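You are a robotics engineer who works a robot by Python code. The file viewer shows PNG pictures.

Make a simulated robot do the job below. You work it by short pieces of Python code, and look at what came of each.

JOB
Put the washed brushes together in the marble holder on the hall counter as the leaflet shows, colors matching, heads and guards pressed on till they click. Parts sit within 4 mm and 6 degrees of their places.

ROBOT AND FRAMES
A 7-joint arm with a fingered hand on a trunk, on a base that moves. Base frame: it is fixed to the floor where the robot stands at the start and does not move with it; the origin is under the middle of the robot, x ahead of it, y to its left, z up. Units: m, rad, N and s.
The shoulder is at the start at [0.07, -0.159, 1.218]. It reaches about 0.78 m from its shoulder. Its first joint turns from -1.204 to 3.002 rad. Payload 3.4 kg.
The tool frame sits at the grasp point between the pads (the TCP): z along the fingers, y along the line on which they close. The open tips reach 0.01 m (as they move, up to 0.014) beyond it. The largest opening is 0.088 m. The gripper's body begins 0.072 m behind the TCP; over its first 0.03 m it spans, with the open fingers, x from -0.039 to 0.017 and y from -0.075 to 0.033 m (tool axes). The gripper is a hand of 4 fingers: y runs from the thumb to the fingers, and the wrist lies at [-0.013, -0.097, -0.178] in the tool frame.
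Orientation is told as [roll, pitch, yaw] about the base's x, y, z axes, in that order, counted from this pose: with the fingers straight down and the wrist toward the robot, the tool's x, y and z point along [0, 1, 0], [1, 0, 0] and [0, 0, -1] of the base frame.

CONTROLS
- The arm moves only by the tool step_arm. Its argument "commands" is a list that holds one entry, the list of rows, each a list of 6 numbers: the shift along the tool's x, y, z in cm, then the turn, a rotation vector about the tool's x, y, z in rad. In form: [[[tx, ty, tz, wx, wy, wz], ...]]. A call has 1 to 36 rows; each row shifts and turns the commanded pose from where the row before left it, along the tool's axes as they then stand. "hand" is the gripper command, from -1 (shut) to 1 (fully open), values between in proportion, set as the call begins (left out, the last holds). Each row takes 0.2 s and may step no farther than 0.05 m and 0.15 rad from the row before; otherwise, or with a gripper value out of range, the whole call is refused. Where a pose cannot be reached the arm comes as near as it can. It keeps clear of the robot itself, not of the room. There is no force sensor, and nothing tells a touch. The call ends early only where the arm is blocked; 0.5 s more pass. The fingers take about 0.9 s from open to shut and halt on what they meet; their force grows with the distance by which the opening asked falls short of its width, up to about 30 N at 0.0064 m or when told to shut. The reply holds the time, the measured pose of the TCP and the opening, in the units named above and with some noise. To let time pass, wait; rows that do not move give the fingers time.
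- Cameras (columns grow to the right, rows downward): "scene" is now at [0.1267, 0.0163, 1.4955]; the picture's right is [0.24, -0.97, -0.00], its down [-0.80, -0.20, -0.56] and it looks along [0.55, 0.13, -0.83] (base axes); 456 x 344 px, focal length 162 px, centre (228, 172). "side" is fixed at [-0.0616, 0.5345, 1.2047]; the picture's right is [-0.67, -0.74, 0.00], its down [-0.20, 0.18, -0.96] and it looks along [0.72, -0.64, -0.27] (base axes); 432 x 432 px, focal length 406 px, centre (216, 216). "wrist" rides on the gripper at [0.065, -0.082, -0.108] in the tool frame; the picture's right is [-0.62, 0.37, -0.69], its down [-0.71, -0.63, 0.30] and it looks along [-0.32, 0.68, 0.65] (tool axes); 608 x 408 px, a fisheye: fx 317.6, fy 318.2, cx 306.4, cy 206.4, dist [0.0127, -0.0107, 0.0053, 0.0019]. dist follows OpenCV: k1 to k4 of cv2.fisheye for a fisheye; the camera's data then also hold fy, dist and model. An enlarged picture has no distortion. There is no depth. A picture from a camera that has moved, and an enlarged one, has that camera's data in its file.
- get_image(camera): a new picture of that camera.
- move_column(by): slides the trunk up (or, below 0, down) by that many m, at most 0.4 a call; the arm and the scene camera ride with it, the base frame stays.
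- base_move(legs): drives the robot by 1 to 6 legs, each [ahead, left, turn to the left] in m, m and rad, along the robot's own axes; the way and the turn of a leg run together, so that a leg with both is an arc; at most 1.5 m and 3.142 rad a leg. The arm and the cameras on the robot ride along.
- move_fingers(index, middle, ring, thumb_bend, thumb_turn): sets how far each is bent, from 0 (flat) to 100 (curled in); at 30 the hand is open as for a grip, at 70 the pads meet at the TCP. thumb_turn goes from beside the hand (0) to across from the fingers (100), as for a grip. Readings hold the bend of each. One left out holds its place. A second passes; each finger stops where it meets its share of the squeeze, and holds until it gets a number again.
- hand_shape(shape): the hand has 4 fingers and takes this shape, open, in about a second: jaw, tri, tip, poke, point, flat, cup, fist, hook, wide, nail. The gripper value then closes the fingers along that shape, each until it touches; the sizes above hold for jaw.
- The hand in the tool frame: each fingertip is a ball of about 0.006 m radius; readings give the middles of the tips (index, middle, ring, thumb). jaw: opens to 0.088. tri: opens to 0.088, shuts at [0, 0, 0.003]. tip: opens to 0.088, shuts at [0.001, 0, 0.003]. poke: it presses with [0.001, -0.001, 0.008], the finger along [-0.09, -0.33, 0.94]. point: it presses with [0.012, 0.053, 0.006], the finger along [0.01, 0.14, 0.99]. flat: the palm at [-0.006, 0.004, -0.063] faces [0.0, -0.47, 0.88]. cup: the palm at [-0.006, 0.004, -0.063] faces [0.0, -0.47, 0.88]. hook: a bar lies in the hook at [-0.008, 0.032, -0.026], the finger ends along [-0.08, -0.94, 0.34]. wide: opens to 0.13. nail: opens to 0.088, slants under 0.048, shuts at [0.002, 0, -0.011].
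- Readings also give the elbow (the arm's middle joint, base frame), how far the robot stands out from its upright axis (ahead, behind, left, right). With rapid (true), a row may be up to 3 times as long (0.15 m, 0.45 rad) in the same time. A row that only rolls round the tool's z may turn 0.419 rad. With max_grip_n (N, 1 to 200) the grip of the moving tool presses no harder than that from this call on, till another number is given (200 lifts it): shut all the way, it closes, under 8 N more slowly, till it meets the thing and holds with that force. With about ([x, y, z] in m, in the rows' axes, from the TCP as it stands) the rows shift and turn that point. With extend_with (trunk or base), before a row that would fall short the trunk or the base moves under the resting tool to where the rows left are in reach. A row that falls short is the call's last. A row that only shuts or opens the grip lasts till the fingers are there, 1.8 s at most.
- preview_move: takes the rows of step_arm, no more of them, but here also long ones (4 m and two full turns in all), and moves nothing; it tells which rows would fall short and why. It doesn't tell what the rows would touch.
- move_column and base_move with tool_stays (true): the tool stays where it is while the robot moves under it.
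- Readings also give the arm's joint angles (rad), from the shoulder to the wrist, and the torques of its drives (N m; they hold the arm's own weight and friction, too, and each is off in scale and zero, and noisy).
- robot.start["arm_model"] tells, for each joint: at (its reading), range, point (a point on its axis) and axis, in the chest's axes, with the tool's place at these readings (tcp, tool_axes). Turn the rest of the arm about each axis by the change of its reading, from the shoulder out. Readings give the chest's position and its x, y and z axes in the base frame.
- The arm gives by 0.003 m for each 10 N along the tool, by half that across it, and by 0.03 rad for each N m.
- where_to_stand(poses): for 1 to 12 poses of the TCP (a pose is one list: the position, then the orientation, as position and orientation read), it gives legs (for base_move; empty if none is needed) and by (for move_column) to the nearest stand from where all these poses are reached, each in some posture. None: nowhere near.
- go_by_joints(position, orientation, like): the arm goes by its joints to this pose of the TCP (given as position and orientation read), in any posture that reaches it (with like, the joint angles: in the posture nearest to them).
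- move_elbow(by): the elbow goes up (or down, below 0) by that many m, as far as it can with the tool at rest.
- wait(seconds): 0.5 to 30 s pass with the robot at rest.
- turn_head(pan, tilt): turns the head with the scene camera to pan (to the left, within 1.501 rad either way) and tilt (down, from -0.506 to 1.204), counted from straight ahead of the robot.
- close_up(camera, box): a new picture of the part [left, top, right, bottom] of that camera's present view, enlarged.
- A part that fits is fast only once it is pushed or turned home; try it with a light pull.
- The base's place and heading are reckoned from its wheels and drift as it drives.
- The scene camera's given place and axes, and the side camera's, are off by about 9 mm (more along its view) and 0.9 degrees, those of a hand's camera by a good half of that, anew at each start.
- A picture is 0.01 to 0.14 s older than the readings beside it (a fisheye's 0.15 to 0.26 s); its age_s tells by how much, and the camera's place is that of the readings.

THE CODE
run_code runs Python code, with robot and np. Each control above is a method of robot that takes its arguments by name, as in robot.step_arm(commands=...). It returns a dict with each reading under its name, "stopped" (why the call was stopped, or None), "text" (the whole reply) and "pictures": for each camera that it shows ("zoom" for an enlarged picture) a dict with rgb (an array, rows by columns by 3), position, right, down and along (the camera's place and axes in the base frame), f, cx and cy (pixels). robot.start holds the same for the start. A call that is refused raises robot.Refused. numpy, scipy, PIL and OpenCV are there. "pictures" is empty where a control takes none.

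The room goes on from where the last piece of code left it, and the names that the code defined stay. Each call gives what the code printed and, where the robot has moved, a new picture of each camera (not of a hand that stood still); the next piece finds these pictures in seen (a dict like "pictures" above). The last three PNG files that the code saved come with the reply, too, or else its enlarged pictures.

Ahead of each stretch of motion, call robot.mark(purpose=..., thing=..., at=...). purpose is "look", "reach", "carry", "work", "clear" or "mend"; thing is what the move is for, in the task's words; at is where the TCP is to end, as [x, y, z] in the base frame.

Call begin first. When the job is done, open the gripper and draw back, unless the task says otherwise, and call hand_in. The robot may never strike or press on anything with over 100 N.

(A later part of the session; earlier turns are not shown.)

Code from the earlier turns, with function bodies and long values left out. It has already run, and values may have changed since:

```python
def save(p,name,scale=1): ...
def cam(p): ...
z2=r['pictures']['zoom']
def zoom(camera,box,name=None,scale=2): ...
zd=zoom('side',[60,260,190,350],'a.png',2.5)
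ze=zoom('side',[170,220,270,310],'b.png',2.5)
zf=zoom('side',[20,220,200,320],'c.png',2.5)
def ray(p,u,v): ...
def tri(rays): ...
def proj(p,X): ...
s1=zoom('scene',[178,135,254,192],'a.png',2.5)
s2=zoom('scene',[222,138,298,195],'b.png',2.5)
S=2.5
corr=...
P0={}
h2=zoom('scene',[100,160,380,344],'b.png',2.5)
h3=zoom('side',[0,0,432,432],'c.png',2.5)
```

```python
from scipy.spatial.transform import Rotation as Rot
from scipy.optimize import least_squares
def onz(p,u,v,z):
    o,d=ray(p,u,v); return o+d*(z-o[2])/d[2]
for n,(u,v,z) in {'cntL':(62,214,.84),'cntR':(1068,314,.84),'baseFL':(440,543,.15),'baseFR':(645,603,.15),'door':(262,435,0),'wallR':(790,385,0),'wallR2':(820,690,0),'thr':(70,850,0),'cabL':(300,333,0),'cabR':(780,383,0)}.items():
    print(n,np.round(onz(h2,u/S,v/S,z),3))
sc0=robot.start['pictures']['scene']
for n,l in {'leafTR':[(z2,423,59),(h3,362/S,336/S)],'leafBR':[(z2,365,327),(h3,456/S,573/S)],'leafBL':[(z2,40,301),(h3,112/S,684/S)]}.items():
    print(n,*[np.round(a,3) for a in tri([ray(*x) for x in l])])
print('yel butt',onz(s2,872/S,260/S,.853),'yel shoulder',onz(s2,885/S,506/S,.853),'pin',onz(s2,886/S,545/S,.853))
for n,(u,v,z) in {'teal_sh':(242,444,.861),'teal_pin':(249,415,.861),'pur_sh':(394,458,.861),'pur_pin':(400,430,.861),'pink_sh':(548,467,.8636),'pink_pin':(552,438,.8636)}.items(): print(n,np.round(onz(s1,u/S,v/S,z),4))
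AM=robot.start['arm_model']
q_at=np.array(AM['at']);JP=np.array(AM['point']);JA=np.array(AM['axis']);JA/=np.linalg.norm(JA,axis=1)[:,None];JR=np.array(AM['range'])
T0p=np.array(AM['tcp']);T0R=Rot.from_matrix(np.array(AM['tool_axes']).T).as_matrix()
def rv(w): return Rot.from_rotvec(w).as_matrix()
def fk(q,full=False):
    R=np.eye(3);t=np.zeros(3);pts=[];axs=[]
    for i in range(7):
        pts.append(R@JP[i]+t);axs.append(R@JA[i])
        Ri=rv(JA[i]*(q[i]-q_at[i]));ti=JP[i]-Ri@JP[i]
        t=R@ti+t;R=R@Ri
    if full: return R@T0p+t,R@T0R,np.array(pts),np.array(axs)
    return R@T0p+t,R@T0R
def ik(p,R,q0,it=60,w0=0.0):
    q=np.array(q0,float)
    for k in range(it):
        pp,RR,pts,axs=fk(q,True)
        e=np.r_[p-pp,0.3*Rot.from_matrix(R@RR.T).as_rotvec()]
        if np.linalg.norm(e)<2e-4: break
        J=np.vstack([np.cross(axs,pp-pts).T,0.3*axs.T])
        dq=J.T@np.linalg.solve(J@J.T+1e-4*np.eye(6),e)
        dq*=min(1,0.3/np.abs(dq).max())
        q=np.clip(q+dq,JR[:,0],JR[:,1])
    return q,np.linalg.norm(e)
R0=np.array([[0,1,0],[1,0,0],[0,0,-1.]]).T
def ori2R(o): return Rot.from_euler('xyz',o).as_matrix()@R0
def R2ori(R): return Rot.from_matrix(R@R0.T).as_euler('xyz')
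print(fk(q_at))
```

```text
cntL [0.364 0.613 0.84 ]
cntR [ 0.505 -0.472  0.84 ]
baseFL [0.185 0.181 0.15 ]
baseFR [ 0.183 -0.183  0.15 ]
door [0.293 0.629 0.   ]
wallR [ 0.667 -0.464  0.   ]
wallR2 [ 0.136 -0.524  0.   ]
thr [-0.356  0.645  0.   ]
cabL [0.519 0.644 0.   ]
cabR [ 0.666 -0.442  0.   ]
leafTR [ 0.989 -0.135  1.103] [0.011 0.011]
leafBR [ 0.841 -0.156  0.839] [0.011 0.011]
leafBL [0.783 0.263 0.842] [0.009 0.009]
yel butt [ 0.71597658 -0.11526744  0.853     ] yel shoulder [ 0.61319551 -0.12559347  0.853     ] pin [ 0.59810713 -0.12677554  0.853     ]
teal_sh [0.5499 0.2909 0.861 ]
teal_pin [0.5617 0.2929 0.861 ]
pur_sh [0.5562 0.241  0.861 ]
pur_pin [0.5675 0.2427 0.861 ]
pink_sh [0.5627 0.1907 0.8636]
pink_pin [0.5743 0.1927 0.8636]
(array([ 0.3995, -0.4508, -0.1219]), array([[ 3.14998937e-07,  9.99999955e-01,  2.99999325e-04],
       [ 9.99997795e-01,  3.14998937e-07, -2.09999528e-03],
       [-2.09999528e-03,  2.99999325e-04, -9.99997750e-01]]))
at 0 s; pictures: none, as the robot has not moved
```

```python
th=0.138
U=np.array([np.cos(th),np.sin(th),0]);V=np.array([-np.sin(th),np.cos(th),0]);Z=np.array([0,0,1.])
def Rz(a): return rv(Z*a)
def frame(x=None,y=None,z=None):
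    if x is None: x=np.cross(y,z)
    if y is None: y=np.cross(z,x)
    if z is None: z=np.cross(x,y)
    return np.array([x,y,z]).T
def pickR(ax,alpha,up=True):
    z=-np.sin(alpha)*ax-np.cos(alpha)*Z
    x=np.cos(alpha)*ax-np.sin(alpha)*Z
    return frame(x=x if up else -x,z=z)
def placeR(az,alpha,up=True):
    f=Rz(az)@U
    z=np.cos(alpha)*f-np.sin(alpha)*Z; x=np.cos(alpha)*Z+np.sin(alpha)*f
    return frame(x=x if up else -x,z=z)
d=np.radians
def poselist(al=d(22),az=d(85),up=True):
    L={}
    for n,b,h in[('teal','teal_butt','hole_teal'),('pur','pur_butt','hole_pur'),('pink','pink_butt','hole_pink')]:
        L['pick_'+n]=(P0[b]+U*0.062,pickR(U,al,up))
        L['place_'+n]=(P0[h]+Z*0.035,placeR(az,al,up))
    L['pick_yel']=(np.array([0.63,-0.124,0.853]),pickR(-U,d(8)))
    L['place_yel']=(P0['hole_yel']+Z*0.06,placeR(d(100),d(8)))
    Rd=Rz(th)@R0
    L['head_pur']=(np.array([0.508,0.07,0.875]),Rd);L['head_teal']=(np.array([0.532,-0.108,0.875]),Rd)
    L['g_pink']=(P0['g_pink']-Z*0.01,Rd);L['top_teal']=(P0['hole_teal']+Z*0.19,Rd);L['top_pur']=(P0['hole_pur']+Z*0.19,Rd)
    return L
rng=np.random.default_rng(0)
def best_ik(p,R,n=12):
    best=None
    for k in range(n):
        q0=q_at if k==0 else rng.uniform(JR[:,0],JR[:,1])*0.8
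        q,e=ik(p,R,q0,40)
        if e<1e-3:
            m=np.min(np.minimum(q-JR[:,0],JR[:,1]-q)-np.array([0,0,0,0.35,0,0,0])*(q[3]<1))
            if best is None or m>best[0]: best=(m,q)
    return best
def evalstand(bx,by,bh,dz,L,n=10):
    Rb=Rz(bh);c=np.array([bx,by,1.218+dz]);out={}
    for k,(p,R) in L.items():
        out[k]=best_ik(Rb.T@(p-c),Rb.T@R,n)
    return out
import time;t=time.time()
L=poselist()
for st in [(0.15,0.2,0.14,-0.12),(0.16,0.25,0.14,-0.05),(0.13,0.15,0.5,-0.1)]:
    o=evalstand(*st,L);print(st)
    for k,v in o.items(): print('  ',k,None if v is None else (round(v[0],2),np.round(v[1],2)))
print(time.time()-t)
```

```text
(0.15, 0.2, 0.14, -0.12)
   pick_teal (np.float64(0.0), array([ 2.21, -0.4 ,  0.57,  1.46,  2.65,  1.47, -0.72]))
   place_teal (np.float64(0.61), array([ 1.36,  1.21,  1.42,  1.91, -0.17, -0.06, -0.28]))
   pick_pur (np.float64(0.37), array([ 2.  ,  0.01,  0.86,  1.63,  2.19,  1.64, -0.46]))
   place_pur (np.float64(0.95), array([ 1.19,  1.41,  1.62,  1.56, -0.12, -0.61, -0.39]))
   pick_pink (np.float64(0.1), array([ 1.76,  0.35,  1.15,  1.76,  1.86,  1.91, -0.35]))
   place_pink (np.float64(0.8), array([ 1.69,  1.35,  1.04,  1.71,  0.15, -0.42, -0.58]))
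   pick_yel (np.float64(0.61), array([ 2.11,  0.41, -0.69,  1.35, -2.2 ,  1.4 ,  0.26]))
   place_yel (np.float64(0.99), array([ 1.95,  0.96,  0.51,  1.53,  0.82, -0.91, -0.92]))
   head_pur None
   head_teal (np.float64(0.17), array([ 1.32,  2.1 ,  1.56,  2.34,  1.27,  0.7 , -2.76]))
   g_pink (np.float64(0.67), array([ 2.11,  0.26,  0.86,  1.83, -1.92, -0.9 ,  1.73]))
   top_teal (np.float64(0.22), array([ 2.75,  0.39,  0.53,  1.81, -1.11, -0.74,  0.95]))
   top_pur (np.float64(0.67), array([ 2.08,  1.17,  1.45,  1.77, -1.68, -1.33,  0.61]))
(0.16, 0.25, 0.14, -0.05)
   pick_teal (np.float64(0.23), array([ 1.96, -0.17,  0.65,  1.6 ,  2.29,  1.4 , -0.48]))
   place_teal (np.float64(0.74), array([ 1.76,  1.11,  0.66,  1.78, -1.97,  0.45,  1.59]))
   pick_pur (np.float64(0.26), array([ 2.06, -0.15,  0.51,  1.74, -0.81, -1.25,  2.57]))
   place_pur (np.float64(1.2), array([ 1.26,  1.34,  1.29,  1.31,  0.23, -0.8 , -0.76]))
   pick_pink (np.float64(0.35), array([ 2.11, -0.05,  0.42,  1.85,  2.25,  1.18, -0.6 ]))
   place_pink (np.float64(1.0), array([ 1.96,  1.11,  0.31,  1.51,  0.92, -0.78, -1.21]))
   pick_yel (np.float64(0.69), array([ 1.32,  1.36,  1.37,  1.08, -0.72, -1.32, -2.15]))
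   place_yel (np.float64(1.05), array([ 1.3 ,  1.14,  1.23,  1.33,  0.36, -0.96, -0.75]))
   head_pur None
   head_teal (np.float64(0.37), array([ 0.2 ,  2.13,  2.02,  2.14, -0.66,  0.09, -0.67]))
   g_pink (np.float64(0.54), array([ 0.98,  0.61,  1.91,  1.93,  0.51,  1.47, -1.95]))
   top_teal (np.float64(0.12), array([ 2.84,  0.04,  0.07,  2.01, -0.39, -0.2 ,  0.39]))
   top_pur (np.float64(0.39), array([ 1.87,  1.37,  1.5 ,  1.86,  1.38,  1.2 , -2.61]))
(0.13, 0.15, 0.5, -0.1)
   pick_teal (np.float64(0.0), array([ 2.17, -0.29,  0.24,  1.5 ,  2.86,  1.36, -0.79]))
   place_teal (np.float64(0.53), array([ 1.66,  1.55,  1.  ,  1.98, -1.53,  0.14,  1.09]))
   pick_pur (np.float64(0.12), array([ 2.23, -0.17,  0.23,  1.67,  2.75,  1.27, -0.77]))
   place_pur (np.float64(0.75), array([ 1.64,  1.81,  1.06,  1.66,  0.08, -0.55, -0.59]))
   pick_pink (np.float64(0.57), array([ 2.17,  0.27,  0.46,  1.82,  2.29,  1.4 , -0.51]))
   place_pink (np.float64(0.58), array([ 2.39,  0.76, -0.56,  1.81,  1.67, -1.16, -1.48]))
   pick_yel (np.float64(0.71), array([ 1.22,  1.85,  1.52,  1.48, -0.72, -1.19, -1.93]))
   place_yel (np.float64(0.77), array([ 0.84,  1.54,  1.8 ,  1.63,  0.4 , -0.72, -0.74]))
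   head_pur None
   head_teal (np.float64(0.1), array([ 0.65,  2.46,  1.62,  2.42,  0.39,  0.18, -1.64]))
   g_pink (np.float64(0.62), array([ 2.33,  0.25,  0.37,  1.89,  1.27,  0.64, -1.13]))
   top_teal (np.float64(0.45), array([ 1.95,  1.14,  1.56,  1.94,  1.25,  1.56, -2.01]))
   top_pur (np.float64(0.22), array([ 2.67, -0.18, -0.92,  1.92,  1.2 , -0.72, -1.15]))
5.109981536865234
at 0 s; pictures: none, as the robot has not moved
```

```python
from scipy.optimize import minimize
JM=JR.mean(1);JH=(JR[:,1]-JR[:,0])/2
def margin(q):
    m=np.minimum(q-JR[:,0],JR[:,1]-q); m[3]=min(q[3]-0.35,JR[3,1]-q[3]); return m
def ik_opt(p,R,q0,it=25):
    q,e=ik(p,R,q0,40)
    if e>1e-3: return None
    for k in range(it):
        pp,RR,pts,axs=fk(q,True)
        J=np.vstack([np.cross(axs,pp-pts).T,0.3*axs.T]); n=np.linalg.svd(J)[2][-1]
        c=lambda q: np.sum(np.exp(-4*margin(q)))
        g=c(q+0.02*n)-c(q-0.02*n)
        q2,e=ik(p,R,q-np.sign(g)*0.12*n,8)
        if e<1e-3 and c(q2)<c(q): q=q2
        else: break
    return q
def best_ik(p,R,n=8):
    best=None
    for k in range(n):
        q0=[q_at,np.array([2,0.3,0.4,1.6,2.2,1.3,-0.6]),np.array([2,0.3,0.4,1.6,-0.9,-1.3,2.5]),np.array([1.5,1.2,1,1.6,0,-0.5,-0.6]),np.array([2,0.5,0,1.6,1,-1,-1.5]),np.array([2,0.5,0,1.6,-1.5,-1,1])][k]
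        q=ik_opt(p,R,q0)
        if q is not None:
            m=margin(q).min()
            if best is None or m>best[0]: best=(m,q)
    return best
t=time.time()
for nm,L in [('up',poselist(d(18),d(85),True)),('down',poselist(d(35),d(35),False))]:
  for st in [(0.15,0.2,0.14,0),(0.15,0.2,0.4,-0.05),(0.10,0.2,0.3,-0.08),(0.13,0.18,0.14,-0.05)]:
    o=evalstand(*st,L,n=6);print(nm,st,{k:None if v is None else round(float(v[0]),2) for k,v in o.items()})
print(time.time()-t)
L=poselist(d(18),d(85),True)
print(robot.where_to_stand(poses=[list(p)+list(R2ori(R)) for p,R in list(L.values())[:12]])['text'])
L=poselist(d(35),d(35),False)
print(robot.where_to_stand(poses=[list(p)+list(R2ori(R)) for p,R in list(L.values())[:12]])['text'])
```

```text
up (0.15, 0.2, 0.14, 0) {'pick_teal': 0.28, 'place_teal': 0.91, 'pick_pur': 0.42, 'place_pur': 0.87, 'pick_pink': 0.52, 'place_pink': 1.04, 'pick_yel': 0.78, 'place_yel': 0.86, 'head_pur': 0.03, 'head_teal': 0.35, 'g_pink': 0.78, 'top_teal': 0.56, 'top_pur': 0.61}
up (0.15, 0.2, 0.4, -0.05) {'pick_teal': 0.49, 'place_teal': 0.65, 'pick_pur': 0.58, 'place_pur': 0.96, 'pick_pink': 0.58, 'place_pink': 0.88, 'pick_yel': 0.81, 'place_yel': 1.02, 'head_pur': None, 'head_teal': 0.25, 'g_pink': 0.54, 'top_teal': 0.42, 'top_pur': 0.3}
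up (0.1, 0.2, 0.3, -0.08) {'pick_teal': 0.4, 'place_teal': 0.84, 'pick_pur': 0.45, 'place_pur': 0.91, 'pick_pink': 0.54, 'place_pink': 1.07, 'pick_yel': 0.71, 'place_yel': 0.91, 'head_pur': None, 'head_teal': 0.34, 'g_pink': 0.79, 'top_teal': 0.74, 'top_pur': 0.75}
up (0.13, 0.18, 0.14, -0.05) {'pick_teal': 0.23, 'place_teal': 0.85, 'pick_pur': 0.36, 'place_pur': 0.97, 'pick_pink': 0.46, 'place_pink': 1.03, 'pick_yel': 0.86, 'place_yel': 0.93, 'head_pur': None, 'head_teal': 0.26, 'g_pink': 0.73, 'top_teal': 0.71, 'top_pur': 0.73}
down (0.15, 0.2, 0.14, 0) {'pick_teal': 0.85, 'place_teal': 0.81, 'pick_pur': 0.97, 'place_pur': 0.63, 'pick_pink': 0.97, 'place_pink': 0.75, 'pick_yel': 0.78, 'place_yel': 0.86, 'head_pur': 0.03, 'head_teal': 0.35, 'g_pink': 0.78, 'top_teal': 0.56, 'top_pur': 0.61}
down (0.15, 0.2, 0.4, -0.05) {'pick_teal': 0.8, 'place_teal': 0.7, 'pick_pur': 0.77, 'place_pur': 0.58, 'pick_pink': 0.76, 'place_pink': 0.65, 'pick_yel': 0.81, 'place_yel': 1.02, 'head_pur': None, 'head_teal': 0.25, 'g_pink': 0.54, 'top_teal': 0.42, 'top_pur': 0.3}
down (0.1, 0.2, 0.3, -0.08) {'pick_teal': 0.96, 'place_teal': 0.79, 'pick_pur': 0.91, 'place_pur': 0.53, 'pick_pink': 0.84, 'place_pink': 0.65, 'pick_yel': 0.71, 'place_yel': 0.91, 'head_pur': None, 'head_teal': 0.34, 'g_pink': 0.79, 'top_teal': 0.74, 'top_pur': 0.75}
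down (0.13, 0.18, 0.14, -0.05) {'pick_teal': 0.82, 'place_teal': 0.78, 'pick_pur': 0.93, 'place_pur': 0.63, 'pick_pink': 0.91, 'place_pink': 0.75, 'pick_yel': 0.86, 'place_yel': 0.93, 'head_pur': None, 'head_teal': 0.26, 'g_pink': 0.73, 'top_teal': 0.71, 'top_pur': 0.73}
12.381440162658691
legs: [[0.15, 0.225, 0.0]]
by: -0.3
legs: [[0.15, 0.075, 0.0], [0.0, 0.0, 0.262]]
by: -0.3
at 0 s; pictures: scene, wrist, side
```

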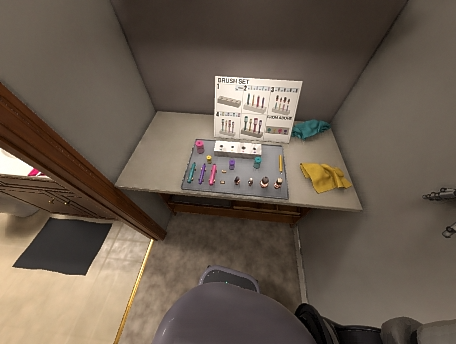

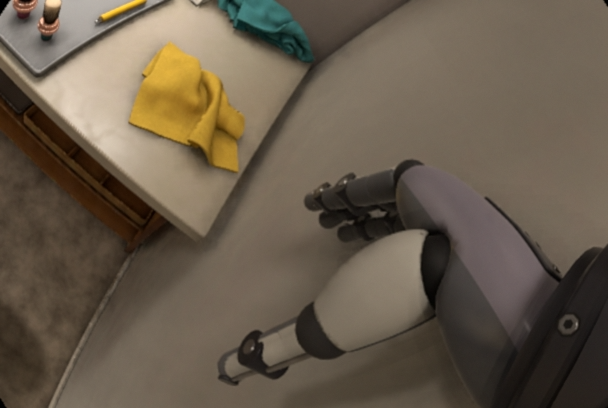

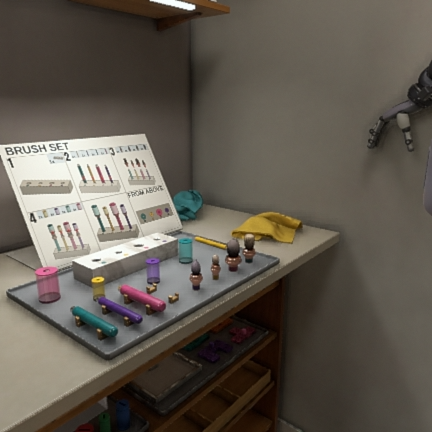

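```python
import cv2, pickle
def mosaic(camera,box,k=6):
    W,H={'scene':(456,344),'side':(432,432)}[camera]
    tw,thh=W/k,H/k
    nx=int(np.ceil((box[2]-box[0])/tw-1e-6));ny=int(np.ceil((box[3]-box[1])/thh-1e-6))
    x0=min(box[0],W-nx*tw);y0=min(box[1],H-ny*thh)
    out=np.zeros((ny*H,nx*W,3),np.uint8);first=None
    for j in range(ny):
        for i in range(nx):
            z=robot.close_up(camera=camera,box=[x0+i*tw,y0+j*thh,x0+(i+1)*tw,y0+(j+1)*thh])['pictures']['zoom']
            if first is None: first=dict(z)
            else:
                dx=first['cx']-z['cx']-i*W;dy=first['cy']-z['cy']-j*H
                if abs(dx)>0.2 or abs(dy)>0.2: print('tile mismatch',i,j,dx,dy)
            out[j*H:(j+1)*H,i*W:(i+1)*W]=z['rgb']
    first['rgb']=out;first['cam']=camera
    return first
M_side0=mosaic('side',[2,222,290,366]);M_sc0=mosaic('scene',[162,108,314,222])
print(cam(M_side0),cam(M_sc0))
save(M_side0,'a.png');save(M_sc0,'b.png',1.5)
H_side0=mosaic('side',[360,90,432,162]);H_sc0=mosaic('scene',[380,170,456,227+57])
save(H_sc0,'c.png',1.5)
```

```text
tile mismatch 1 1 -0.30000000000001137 -0.0999999999999659
{'position': [-0.0616, 0.5345, 1.2047], 'right': [-0.668, -0.7441, 0.0], 'down': [-0.202, 0.1813, -0.9625], 'along': [0.7162, -0.6429, -0.2714], 'f': 2438.5, 'cx': 1284.0, 'cy': -36.0, 'age_s': 0.045, 'cam': 'side'} {'position': [0.1267, 0.0163, 1.4955], 'right': [0.2369, -0.9715, -0.0016], 'down': [-0.8037, -0.1951, -0.5622], 'along': [0.5459, 0.1345, -0.827], 'f': 973.2, 'cx': 396.0, 'cy': 384.1, 'age_s': 0.022, 'cam': 'scene'}
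tile mismatch 0 1 -1.6000000000000227 -0.5
at 0 s; pictures: a.png, b.png, c.png
```

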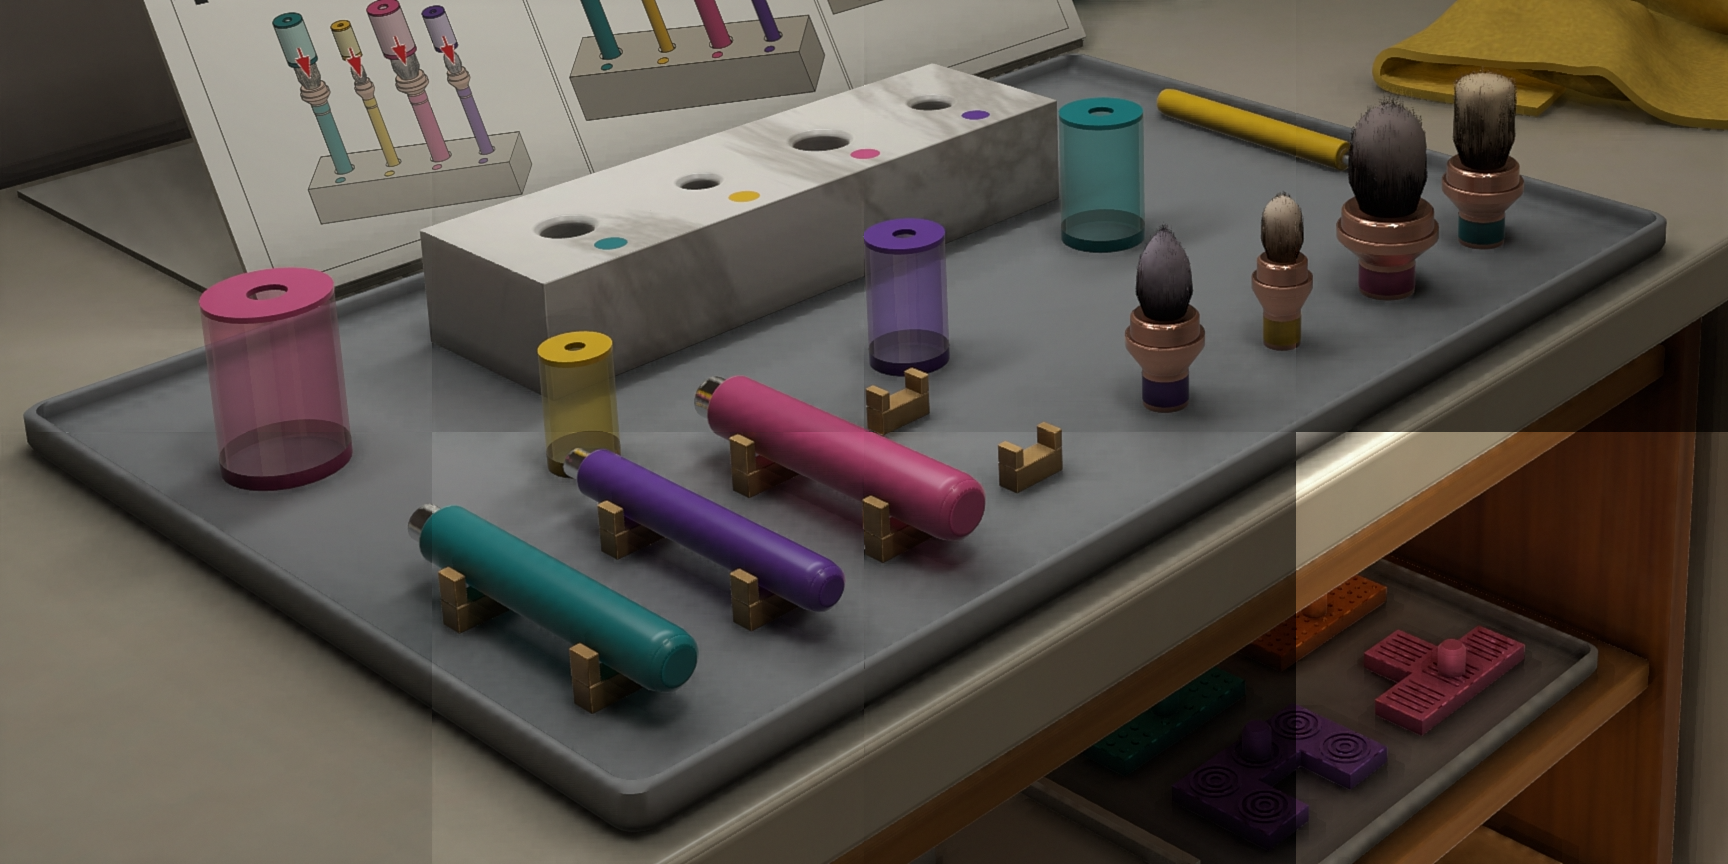

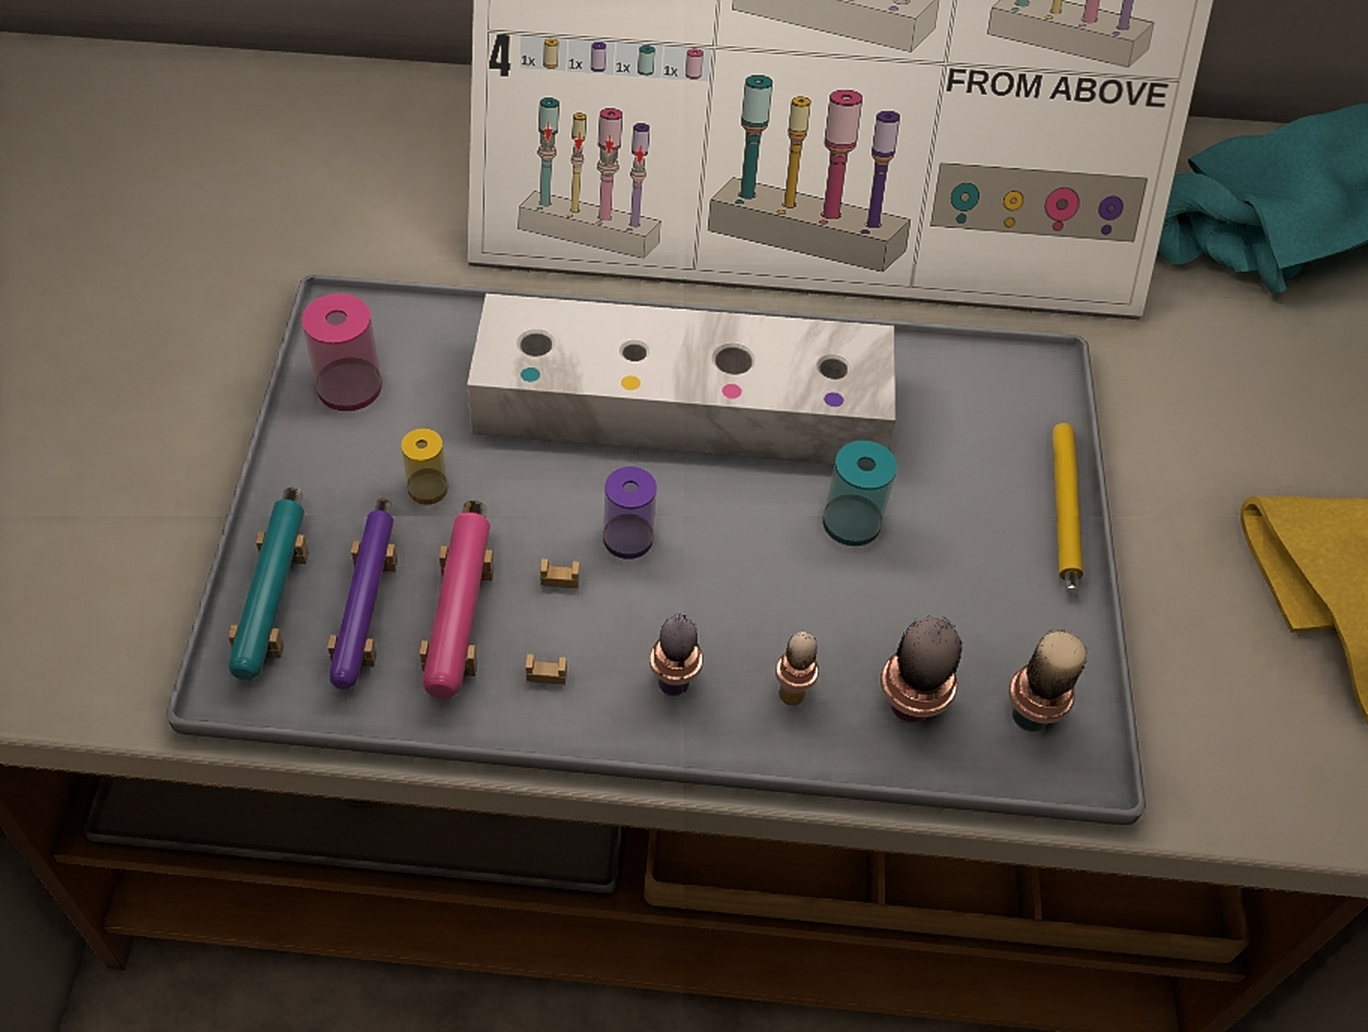

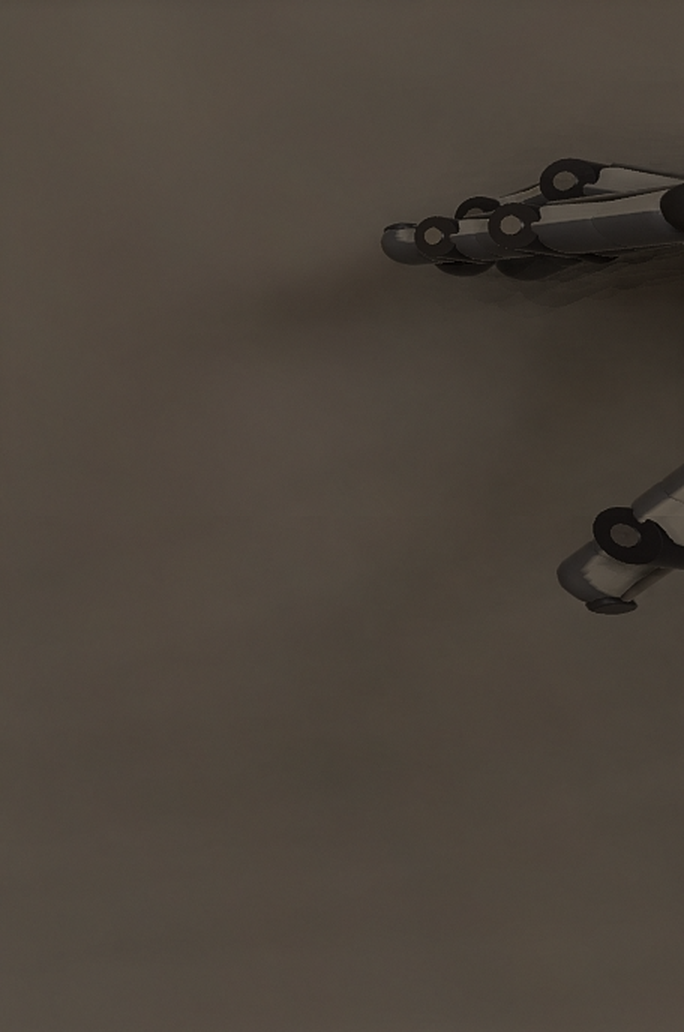

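```python
robot.mark(purpose='reach',thing='yellow brush handle',at=[0.656,-0.116,1.094])
r=robot.base_move(legs=[[0.165,0.177,0.30]])
print(r['text']); last=r
```

```text
t: 2.2
position: [0.6487, -0.1202, 1.0944]
orientation: [-0.001, 0.001, 0.298]
finger_gap: 0.0876
shape: jaw
bend: [30.0, 30.0, 30.0, 30.0, 97.0]
fingertips: [[0.0048, 0.0488, 0.0019], [-0.0091, 0.0502, 0.0032], [-0.0232, 0.05, -0.0001], [-0.0004, -0.0506, 0.0014]]
joint angles: [2.714, 0.278, -0.932, 1.855, 1.173, -0.749, -1.792]
joint torques: [6.26, -5.9, -0.41, -4.51, 0.29, -0.26, 0.02]
elbow: [0.3952, 0.0071, 1.4513]
trunk travel left (down, up): [-0.84, 0.0]
robot x, y, heading: [0.1343, 0.1988, 0.299]
stands out: [0.465, 0.248, 0.258, 0.514]
chest position: [0.1349, 0.1932, 1.217]
chest axes: [[0.9562, 0.2927, -0.0009], [-0.2927, 0.9562, 0.0007], [0.001, -0.0004, 1.0]]
head pan, tilt: [0.239, 0.974]
at 2 s; pictures: scene, wrist, side
```

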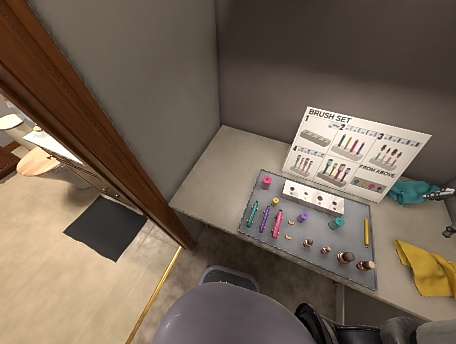

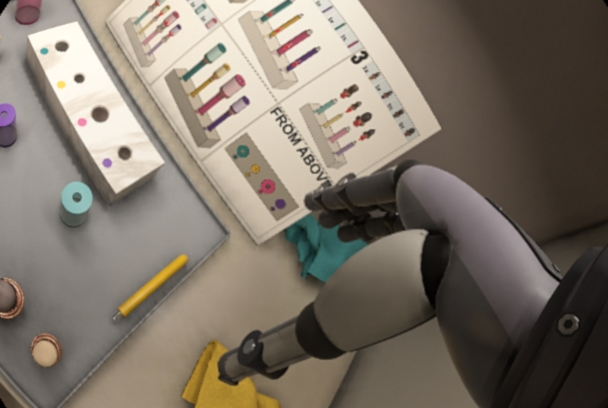

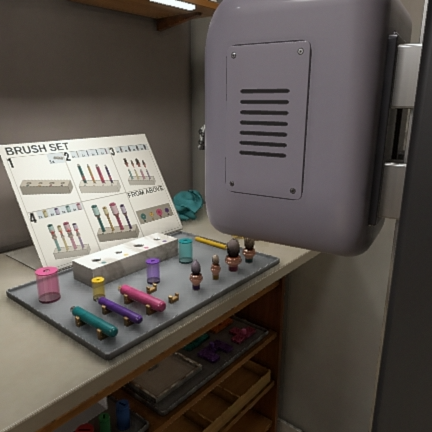

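```python
M_sc1=mosaic('scene',[234,166,386,280])
save(M_sc1,'a.png',1.5)
r=robot.close_up(camera='wrist',box=[0,10,270,200]);print(r.keys());print(r['text']);w=r['pictures']['zoom'];print(cam(w));save(w,'b.png',2)
for i in range(5):
    r=robot.get_image(camera='wrist');print(cam(r['pictures']['wrist'])['position'],cam(r['pictures']['wrist'])['along'],r.get('position'),r.get('orientation'))
print(cam(M_sc1))
```

```text
tile mismatch 0 1 -0.29999999999999716 -0.5
tile mismatch 1 1 -0.8000000000000114 -0.5
dict_keys(['stopped', 'text', '0.90 times; it has an f, cx and cy of its own', 'pictures'])
0.90 times; it has an f, cx and cy of its own
{'position': [0.5505, -0.0821, 1.2022], 'right': [0.5344, -0.4848, 0.6923], 'down': [-0.3936, -0.8676, -0.3037], 'along': [0.748, -0.1101, -0.6545], 'f': 286.2, 'cx': 613.6, 'cy': 613.6, 'age_s': 0.25}
[0.5505, -0.0821, 1.2022] [0.748, -0.1101, -0.6545] None None
[0.5505, -0.0821, 1.2022] [0.748, -0.1101, -0.6545] None None
[0.5505, -0.0821, 1.2022] [0.748, -0.1101, -0.6545] None None
[0.5505, -0.0821, 1.2022] [0.748, -0.1101, -0.6545] None None
[0.5505, -0.0821, 1.2022] [0.748, -0.1101, -0.6545] None None
{'position': [0.2499, 0.2496, 1.4954], 'right': [0.511, -0.8596, -0.0009], 'down': [-0.7115, -0.4224, -0.5616], 'along': [0.4824, 0.2876, -0.8274], 'f': 973.2, 'cx': -36.0, 'cy': 36.1, 'age_s': 0.026, 'cam': 'scene'}
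at 2 s; pictures: a.png, b.png
```

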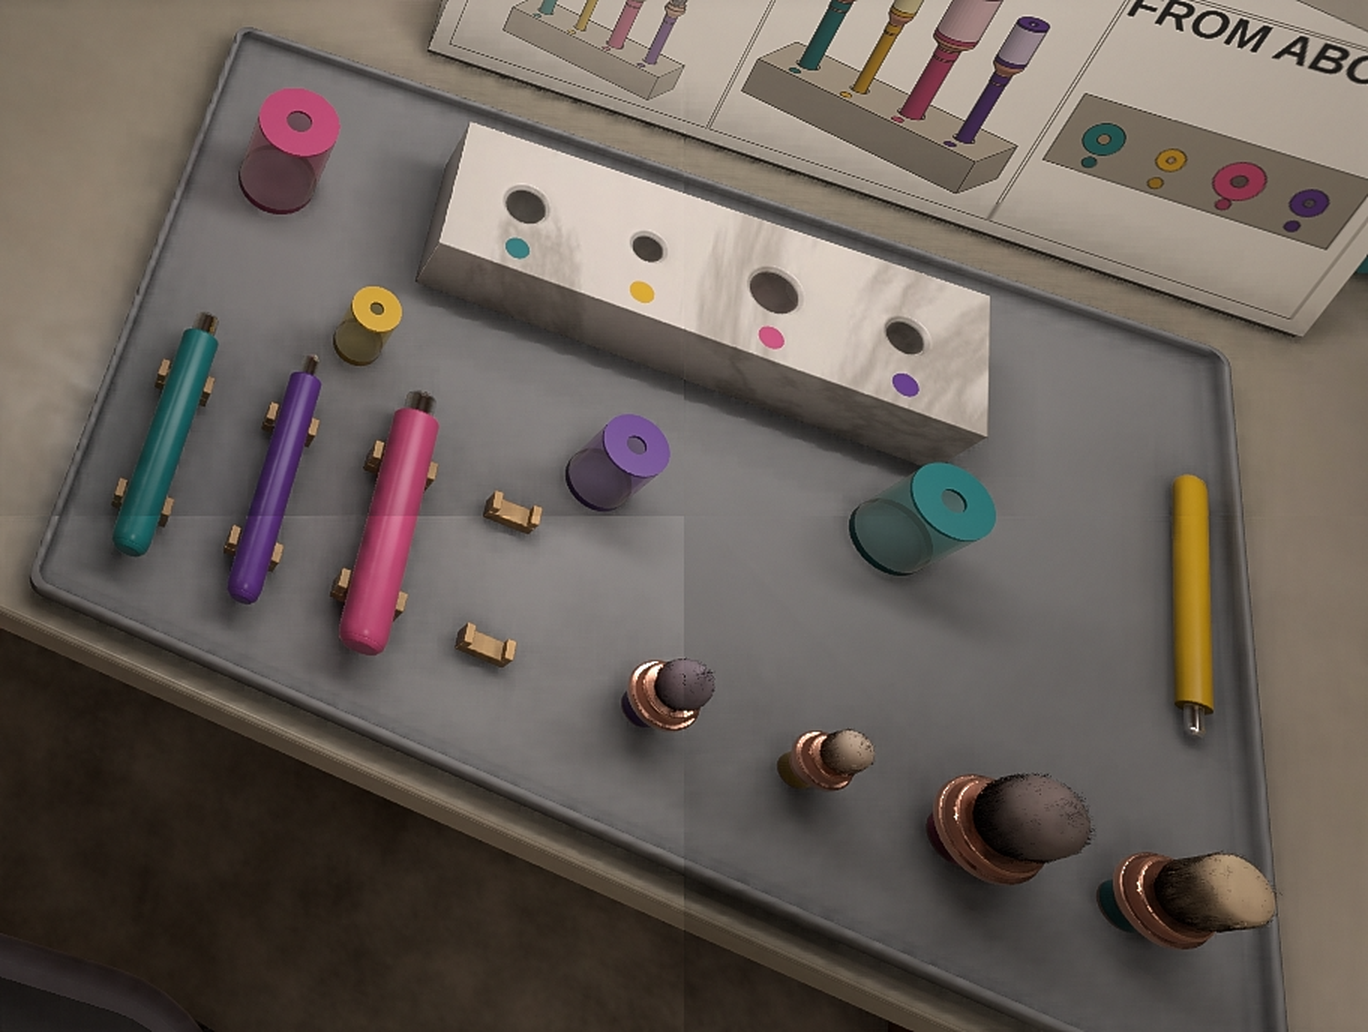

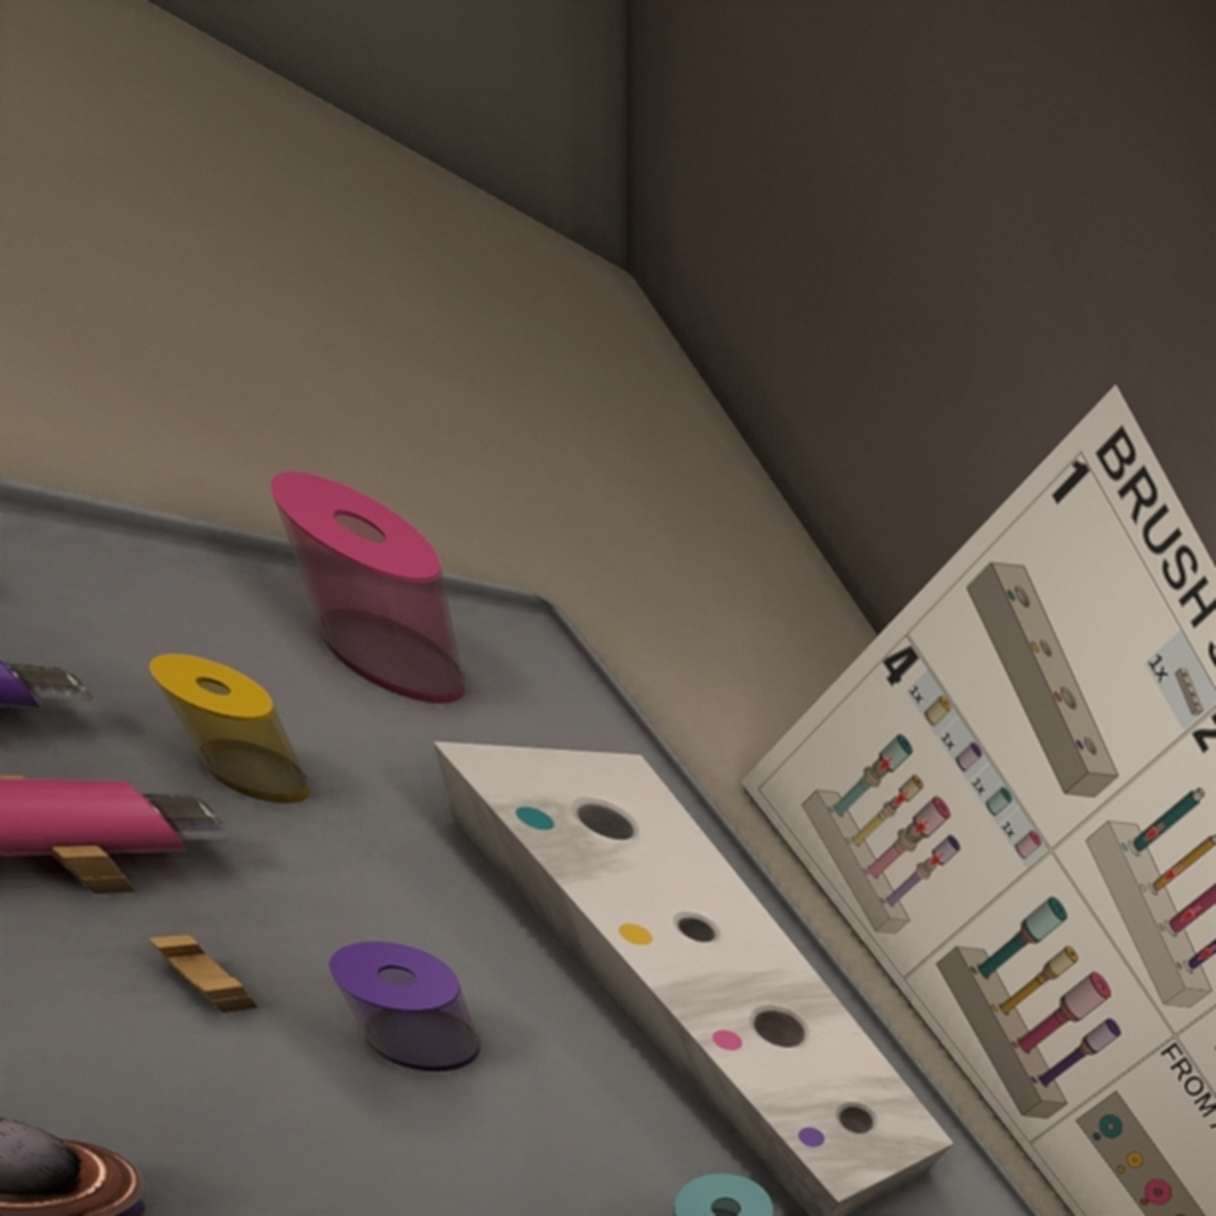

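```python
from scipy.ndimage import map_coordinates, gaussian_filter
def camR(p): 
    M=np.array([p['right'],p['down'],p['along']],float).T; u_,_,vt=np.linalg.svd(M); return u_@vt
def mosaic(camera,box,k=6,f=None):
    """pinhole mosaic; box in the camera's picture"""
    W,H={'scene':(456,344),'side':(432,432)}[camera];f0={'scene':162.2,'side':406.42}[camera]
    box=[max(0,box[0]),max(0,box[1]),min(W,box[2]),min(H,box[3])]
    tw,thh=W/k,H/k
    nx=int(np.ceil((box[2]-box[0]-tw)/(tw-1)-1e-6))+1;ny=int(np.ceil((box[3]-box[1]-thh)/(thh-1)-1e-6))+1
    nx=max(nx,1);ny=max(ny,1)
    ow,oh=int((box[2]-box[0])*k),int((box[3]-box[1])*k)
    out=np.zeros((oh,ow,3),np.uint8);F=f0*k;CX=(W/2-box[0])*k;CY=(H/2-box[1])*k
    for j in range(ny):
        for i in range(nx):
            x=min(box[0]+i*(tw-1),W-tw);y=min(box[1]+j*(thh-1),H-thh)
            z=robot.close_up(camera=camera,box=[x,y,x+tw,y+thh])['pictures']['zoom']
            s=F/z['f'];A=np.array([[s,0,CX-0.5+s*(0.5-z['cx'])],[0,s,CY-0.5+s*(0.5-z['cy'])]])
            im=cv2.warpAffine(np.asarray(z['rgb']),A,(ow,oh),flags=cv2.INTER_CUBIC,borderMode=cv2.BORDER_REPLICATE)
            m=cv2.warpAffine(np.ones(z['rgb'].shape[:2],np.uint8),A,(ow,oh),flags=cv2.INTER_NEAREST)>0
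            out[m]=im[m]
    o=dict(z);o.update(rgb=out,f=F,cx=CX,cy=CY,cam=camera);return o
# wrist mount (nominal)
def toolpose(r): return np.array(r['position']),ori2R(r['orientation'])
ms=[(robot.start,robot.start['pictures']['wrist']),(last,seen['wrist'])]
def est_mount(ms):
    Cs=[toolpose(r)[1].T@camR(p) for r,p in ms];cs=[toolpose(r)[1].T@(np.array(p['position'])-toolpose(r)[0]) for r,p in ms]
    return Rot.from_matrix(Cs).mean().as_matrix(),np.mean(cs,0),cs
WC,Wc,cs=est_mount(ms);print(WC.T,cs)
def tool_from_wrist(p):
    R=camR(p)@WC.T;return np.array(p['position'])-R@Wc,R
# calibration: delta (rotvec, shift) in each camera's own axes; scene0 and side have free poses
CAL={'wrist':np.zeros(6),'scene':np.zeros(6),'side':np.zeros(6),'scene0':np.zeros(6)}
def cor(p,cal=None):
    dlt=(cal or CAL)[p['cam']];R=camR(p);R2=R@rv(dlt[:3]);o=dict(p)
    o.update(position=np.array(p['position'])+R@dlt[3:],right=R2[:,0],down=R2[:,1],along=R2[:,2]);return o
def wz(X,half=0.03,base=None):
    """wrist zoom round a 3D point"""
    b=base or WB; c=cor(b);uv=proj(c,X);dist=np.linalg.norm(X-c['position']);h=max(318*half/dist,12)
    box=[uv[0]-h,uv[1]-h,uv[0]+h,uv[1]+h]
    if box[0]<0 or box[1]<0 or box[2]>608 or box[3]>408:
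        h=min(h,uv[0],uv[1],608-uv[0],408-uv[1])
        if h<6: return None
        box=[uv[0]-h,uv[1]-h,uv[0]+h,uv[1]+h]
    z=dict(robot.close_up(camera='wrist',box=[float(x) for x in box])['pictures']['zoom']);z['cam']='wrist';return z
def wbase():
    global WB
    WB=dict(robot.get_image(camera='wrist')['pictures']['wrist']);WB['cam']='wrist';return WB
def smooth(p,s=0.8):
    k='_sm%.1f'%s
    if k not in p: p[k]=[gaussian_filter(np.asarray(p['rgb'])[...,c].astype(np.float32),s) for c in range(3)]
    return p[k]
def edges(p,uv,nrm,k=4,minG=2.0,s=0.8):
    sm=smooth(p,s);t=np.arange(-k,k+0.01,0.25)
    xs=uv[:,0,None]+nrm[:,0,None]*t-0.5;ys=uv[:,1,None]+nrm[:,1,None]*t-0.5
    pr=np.stack([map_coordinates(c,[ys,xs],order=1,mode='nearest') for c in sm],-1)
    g=np.linalg.norm(pr[:,4:]-pr[:,:-4],axis=-1);tt=t[2:-2]
    g2=g*np.exp(-0.5*(tt/(1.5*k))**2)
    i=np.clip(g2.argmax(1),2,len(tt)-3);a=np.arange(len(i))
    wv=np.stack([g[a,i+j] for j in range(-2,3)],1);wv=wv-wv.min(1,keepdims=True)+1e-6
    to=tt[i]+0.25*(wv@np.arange(-2,3))/wv.sum(1)
    H,W=sm[0].shape
    ok=(g[a,i]>minG)&(g2.argmax(1)>0)&(g2.argmax(1)<len(tt)-1)&(uv[:,0]>k+1)&(uv[:,1]>k+1)&(uv[:,0]<W-k-1)&(uv[:,1]<H-k-1)
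    return uv+nrm*to[:,None],ok
def back(c,uv,z):
    R=camR(c);uv=np.atleast_2d(uv);w=np.c_[(uv[:,0]-c['cx'])/c['f'],(uv[:,1]-c['cy'])/c['f'],np.ones(len(uv))]@R.T
    o=np.array(c['position']);return o+w*((z-o[2])/w[:,2])[:,None]
def fit_circle(p,C,r,ks=(6,3,2),uv0=None,ang=None):
    smooth(p);c=cor(p);C=np.array(C,float)
    if uv0 is not None: C=back(c,np.array(uv0,float),C[2])[0]
    a=np.linspace(0,2*np.pi,72,endpoint=False) if ang is None else ang;E=np.c_[np.cos(a),np.sin(a),0*a];T=np.c_[-np.sin(a),np.cos(a),0*a]
    for k in ks:
        uv=proj(c,C+r*E);tg=proj(c,C+r*E+1e-4*T)-uv;n=np.c_[tg[:,1],-tg[:,0]];n/=np.linalg.norm(n,axis=1)[:,None]
        e,ok=edges(p,uv,n,k)
        if ok.sum()<len(a)*0.4: return None
        def res(x): return np.sum((proj(c,np.r_[x[:2],C[2]]+x[2]*E[ok])-e[ok])*n[ok],1)
        s=least_squares(res,[C[0],C[1],r],loss='cauchy',f_scale=0.5,x_scale=1e-3);C=np.r_[s.x[:2],C[2]];r=s.x[2]
    return proj(c,C),C,r,np.median(np.abs(s.fun)),ok.mean()
def fit_line(p,a,b,ks=(6,2.5)):
    a=np.array(a,float);b=np.array(b,float);t=np.linspace(0.06,0.94,40)
    for k in ks:
        dv=(b-a)/np.linalg.norm(b-a);n=np.array([dv[1],-dv[0]]);uv=a+np.outer(t,b-a)
        e,ok=edges(p,uv,np.tile(n,(len(t),1)),k)
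        if ok.sum()<12: return None
        off=(e-uv)@n;s=least_squares(lambda x:(x[0]+x[1]*t-off)[ok],[np.median(off[ok]),0],loss='cauchy',f_scale=0.4)
        a,b=a+n*s.x[0],b+n*(s.x[0]+s.x[1])
    return a,b,np.median(np.abs(s.fun))
def isect(l1,l2):
    h=lambda l:np.cross(np.r_[l[0],1],np.r_[l[1],1]);x=np.cross(h(l1),h(l2));return x[:2]/x[2]
M_sc1=mosaic('scene',[234,166,386,280]);M_sc0['cam']='scene0'
w1=dict(w);w1['cam']='wrist'
RAD={'dot_teal':.005,'dot_yel':.005,'dot_pink':.005,'dot_pur':.005,'g_pink':.019,'g_yel':.0105,'g_pur':.0132,'g_teal':.0158}
clicks=[(M_side0,1,{'dot_teal':(610,243),'dot_yel':(744,196),'dot_pink':(865,154),'dot_pur':(975,115),'g_pink':(267,292),'g_yel':(575,346),'g_pur':(904,233),'g_teal':(1101,111),'hold_FL':(546,283),'hold_BL':(421,231),'hold_BR':(933,64),'hold_FR':(1057,101)}),
(M_sc0,1.5,{'dot_teal':(530,374),'dot_yel':(631,383),'dot_pink':(732,391),'dot_pur':(834,399),'g_pink':(336,317),'g_yel':(421,444),'g_pur':(631,486),'g_teal':(866,464),'hold_FL':(468,384),'hold_BL':(486,294),'hold_BR':(894,326),'hold_FR':(895,420)}),
(M_sc1,1.5,{'dot_teal':(517,248),'dot_yel':(642,292),'dot_pink':(771,338),'dot_pur':(905,385),'g_pink':(299,121),'g_yel':(377,309),'g_pur':(637,445),'g_teal':(954,501),'hold_FL':(438,241),'hold_BL':(470,123),'hold_BR':(990,297),'hold_FR':(987,436)}),
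(w1,2,{'dot_teal':(534,818),'dot_yel':(635,934),'dot_pink':(727,1040),'dot_pur':(811,1137),'g_pink':(359,525),'g_yel':(213,686),'g_pur':(396,975),'hold_FL':(434,742),'hold_BL':(641,755),'hold_BR':(952,1147),'hold_FR':(838,1203)})]
OBS=[]
HC=['hold_FL','hold_BL','hold_BR','hold_FR']
for p,s,dd in clicks:
    print(p['cam'])
    for k,uv in dd.items():
        if k in RAD:
            o=fit_circle(p,P0[k],RAD[k],ks=(4,2,1.5),uv0=np.array(uv)/s);print('  ',k,np.round(o[0]*s,1),np.round(o[2:],4));OBS.append((p,k,o[0],0.4))
    ls=[fit_line(p,np.array(dd[HC[i]])/s,np.array(dd[HC[(i+1)%4]])/s,ks=(3,2)) for i in range(4)]
    for i in range(4):
        uv=isect(ls[i-1],ls[i]);print('  ',HC[i],np.round(uv*s,1),round(ls[i][2],2));OBS.append((p,HC[i],uv,0.6))
```

```text
[[-0.62010327  0.36762208 -0.69305551]
 [-0.71400137 -0.63051067  0.30439832]
 [-0.32507536  0.68360098  0.6534644 ]] [array([ 0.0662163 , -0.08320826, -0.10808463]), array([ 0.06514541, -0.08279315, -0.10778246])]
side
   dot_teal [610.8 243.4] [0.0055 0.1204 1.    ]
   dot_yel [744.3 196.5] [0.0054 0.1018 1.    ]
   dot_pink [865.3 153.9] [0.0054 0.0983 1.    ]
   dot_pur [975.6 115. ] [0.0054 0.1228 1.    ]
   g_pink [266.9 292.1] [0.0195 0.1853 0.9861]
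   g_yel [575.  346.5] [0.0113 0.1379 1.    ]
   g_pur [904.3 233.5] [0.0138 0.145  1.    ]
   g_teal [1100.9  111.4] [0.0162 0.1266 0.9861]
   hold_FL [543.6 284.3] 0.12
   hold_BL [419.  229.9] 0.13
   hold_BR [932.6  63.2] 0.12
   hold_FR [1057.7  100.4] 0.11
scene0
   dot_teal [530.4 374.6] [0.0053 0.113  1.    ]
   dot_yel [630.7 383. ] [0.0053 0.1122 1.    ]
   dot_pink [731.9 391.2] [0.0053 0.1074 1.    ]
   dot_pur [833.8 399.6] [0.0052 0.1045 1.    ]
   g_pink [336.1 317.3] [0.0191 0.1717 1.    ]
   g_yel [421.9 444.2] [0.011  0.1164 1.    ]
   g_pur [630.8 486.5] [0.0134 0.1243 0.9444]
   g_teal [866.2 463.8] [0.0158 0.1407 0.9861]
   hold_FL [467.  384.8] 0.13
   hold_BL [485.9 293.5] 0.15
   hold_BR [893.6 326.1] 0.13
   hold_FR [895.6 420.5] 0.13
scene
   dot_teal [517.5 248.1] [0.0054 0.1219 1.    ]
   dot_yel [642.1 292. ] [0.0053 0.107  1.    ]
   dot_pink [771.4 337.6] [0.0054 0.1261 1.    ]
   dot_pur [905.6 384.8] [0.0054 0.1124 1.    ]
   g_pink [299.5 121.2] [0.0189 0.1481 1.    ]
   g_yel [377.2 308.5] [0.0111 0.105  1.    ]
   g_pur [637.  444.9] [0.0134 0.1288 0.9861]
   g_teal [954.1 500.7] [0.0159 0.1596 0.9722]
   hold_FL [439.2 242.1] 0.12
   hold_BL [470.4 121.5] 0.11
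   hold_BR [990.  295.8] 0.13
   hold_FR [987.2 436.9] 0.11
wrist
   dot_teal [535.3 818.5] [0.0052 0.104  1.    ]
   dot_yel [635.9 934.4] [0.0051 0.1029 1.    ]
   dot_pink [ 727.6 1040.2] [0.0052 0.077  1.    ]
   dot_pur [ 811.6 1137.2] [0.0052 0.1028 1.    ]
   g_pink [360.5 527. ] [0.0187 0.1065 1.    ]
   g_yel [213.6 686.2] [0.0108 0.1051 1.    ]
   g_pur [397.2 975.7] [0.0133 0.1153 0.9861]
   hold_FL [432.5 741.2] 0.12
   hold_BL [641.3 755. ] 0.06
   hold_BR [ 954.1 1143.5] 0.1
   hold_FR [ 838.4 1202.5] 0.08
at 2 s; pictures: 052_zoom.png, 053_zoom.png, 054_zoom.png
```

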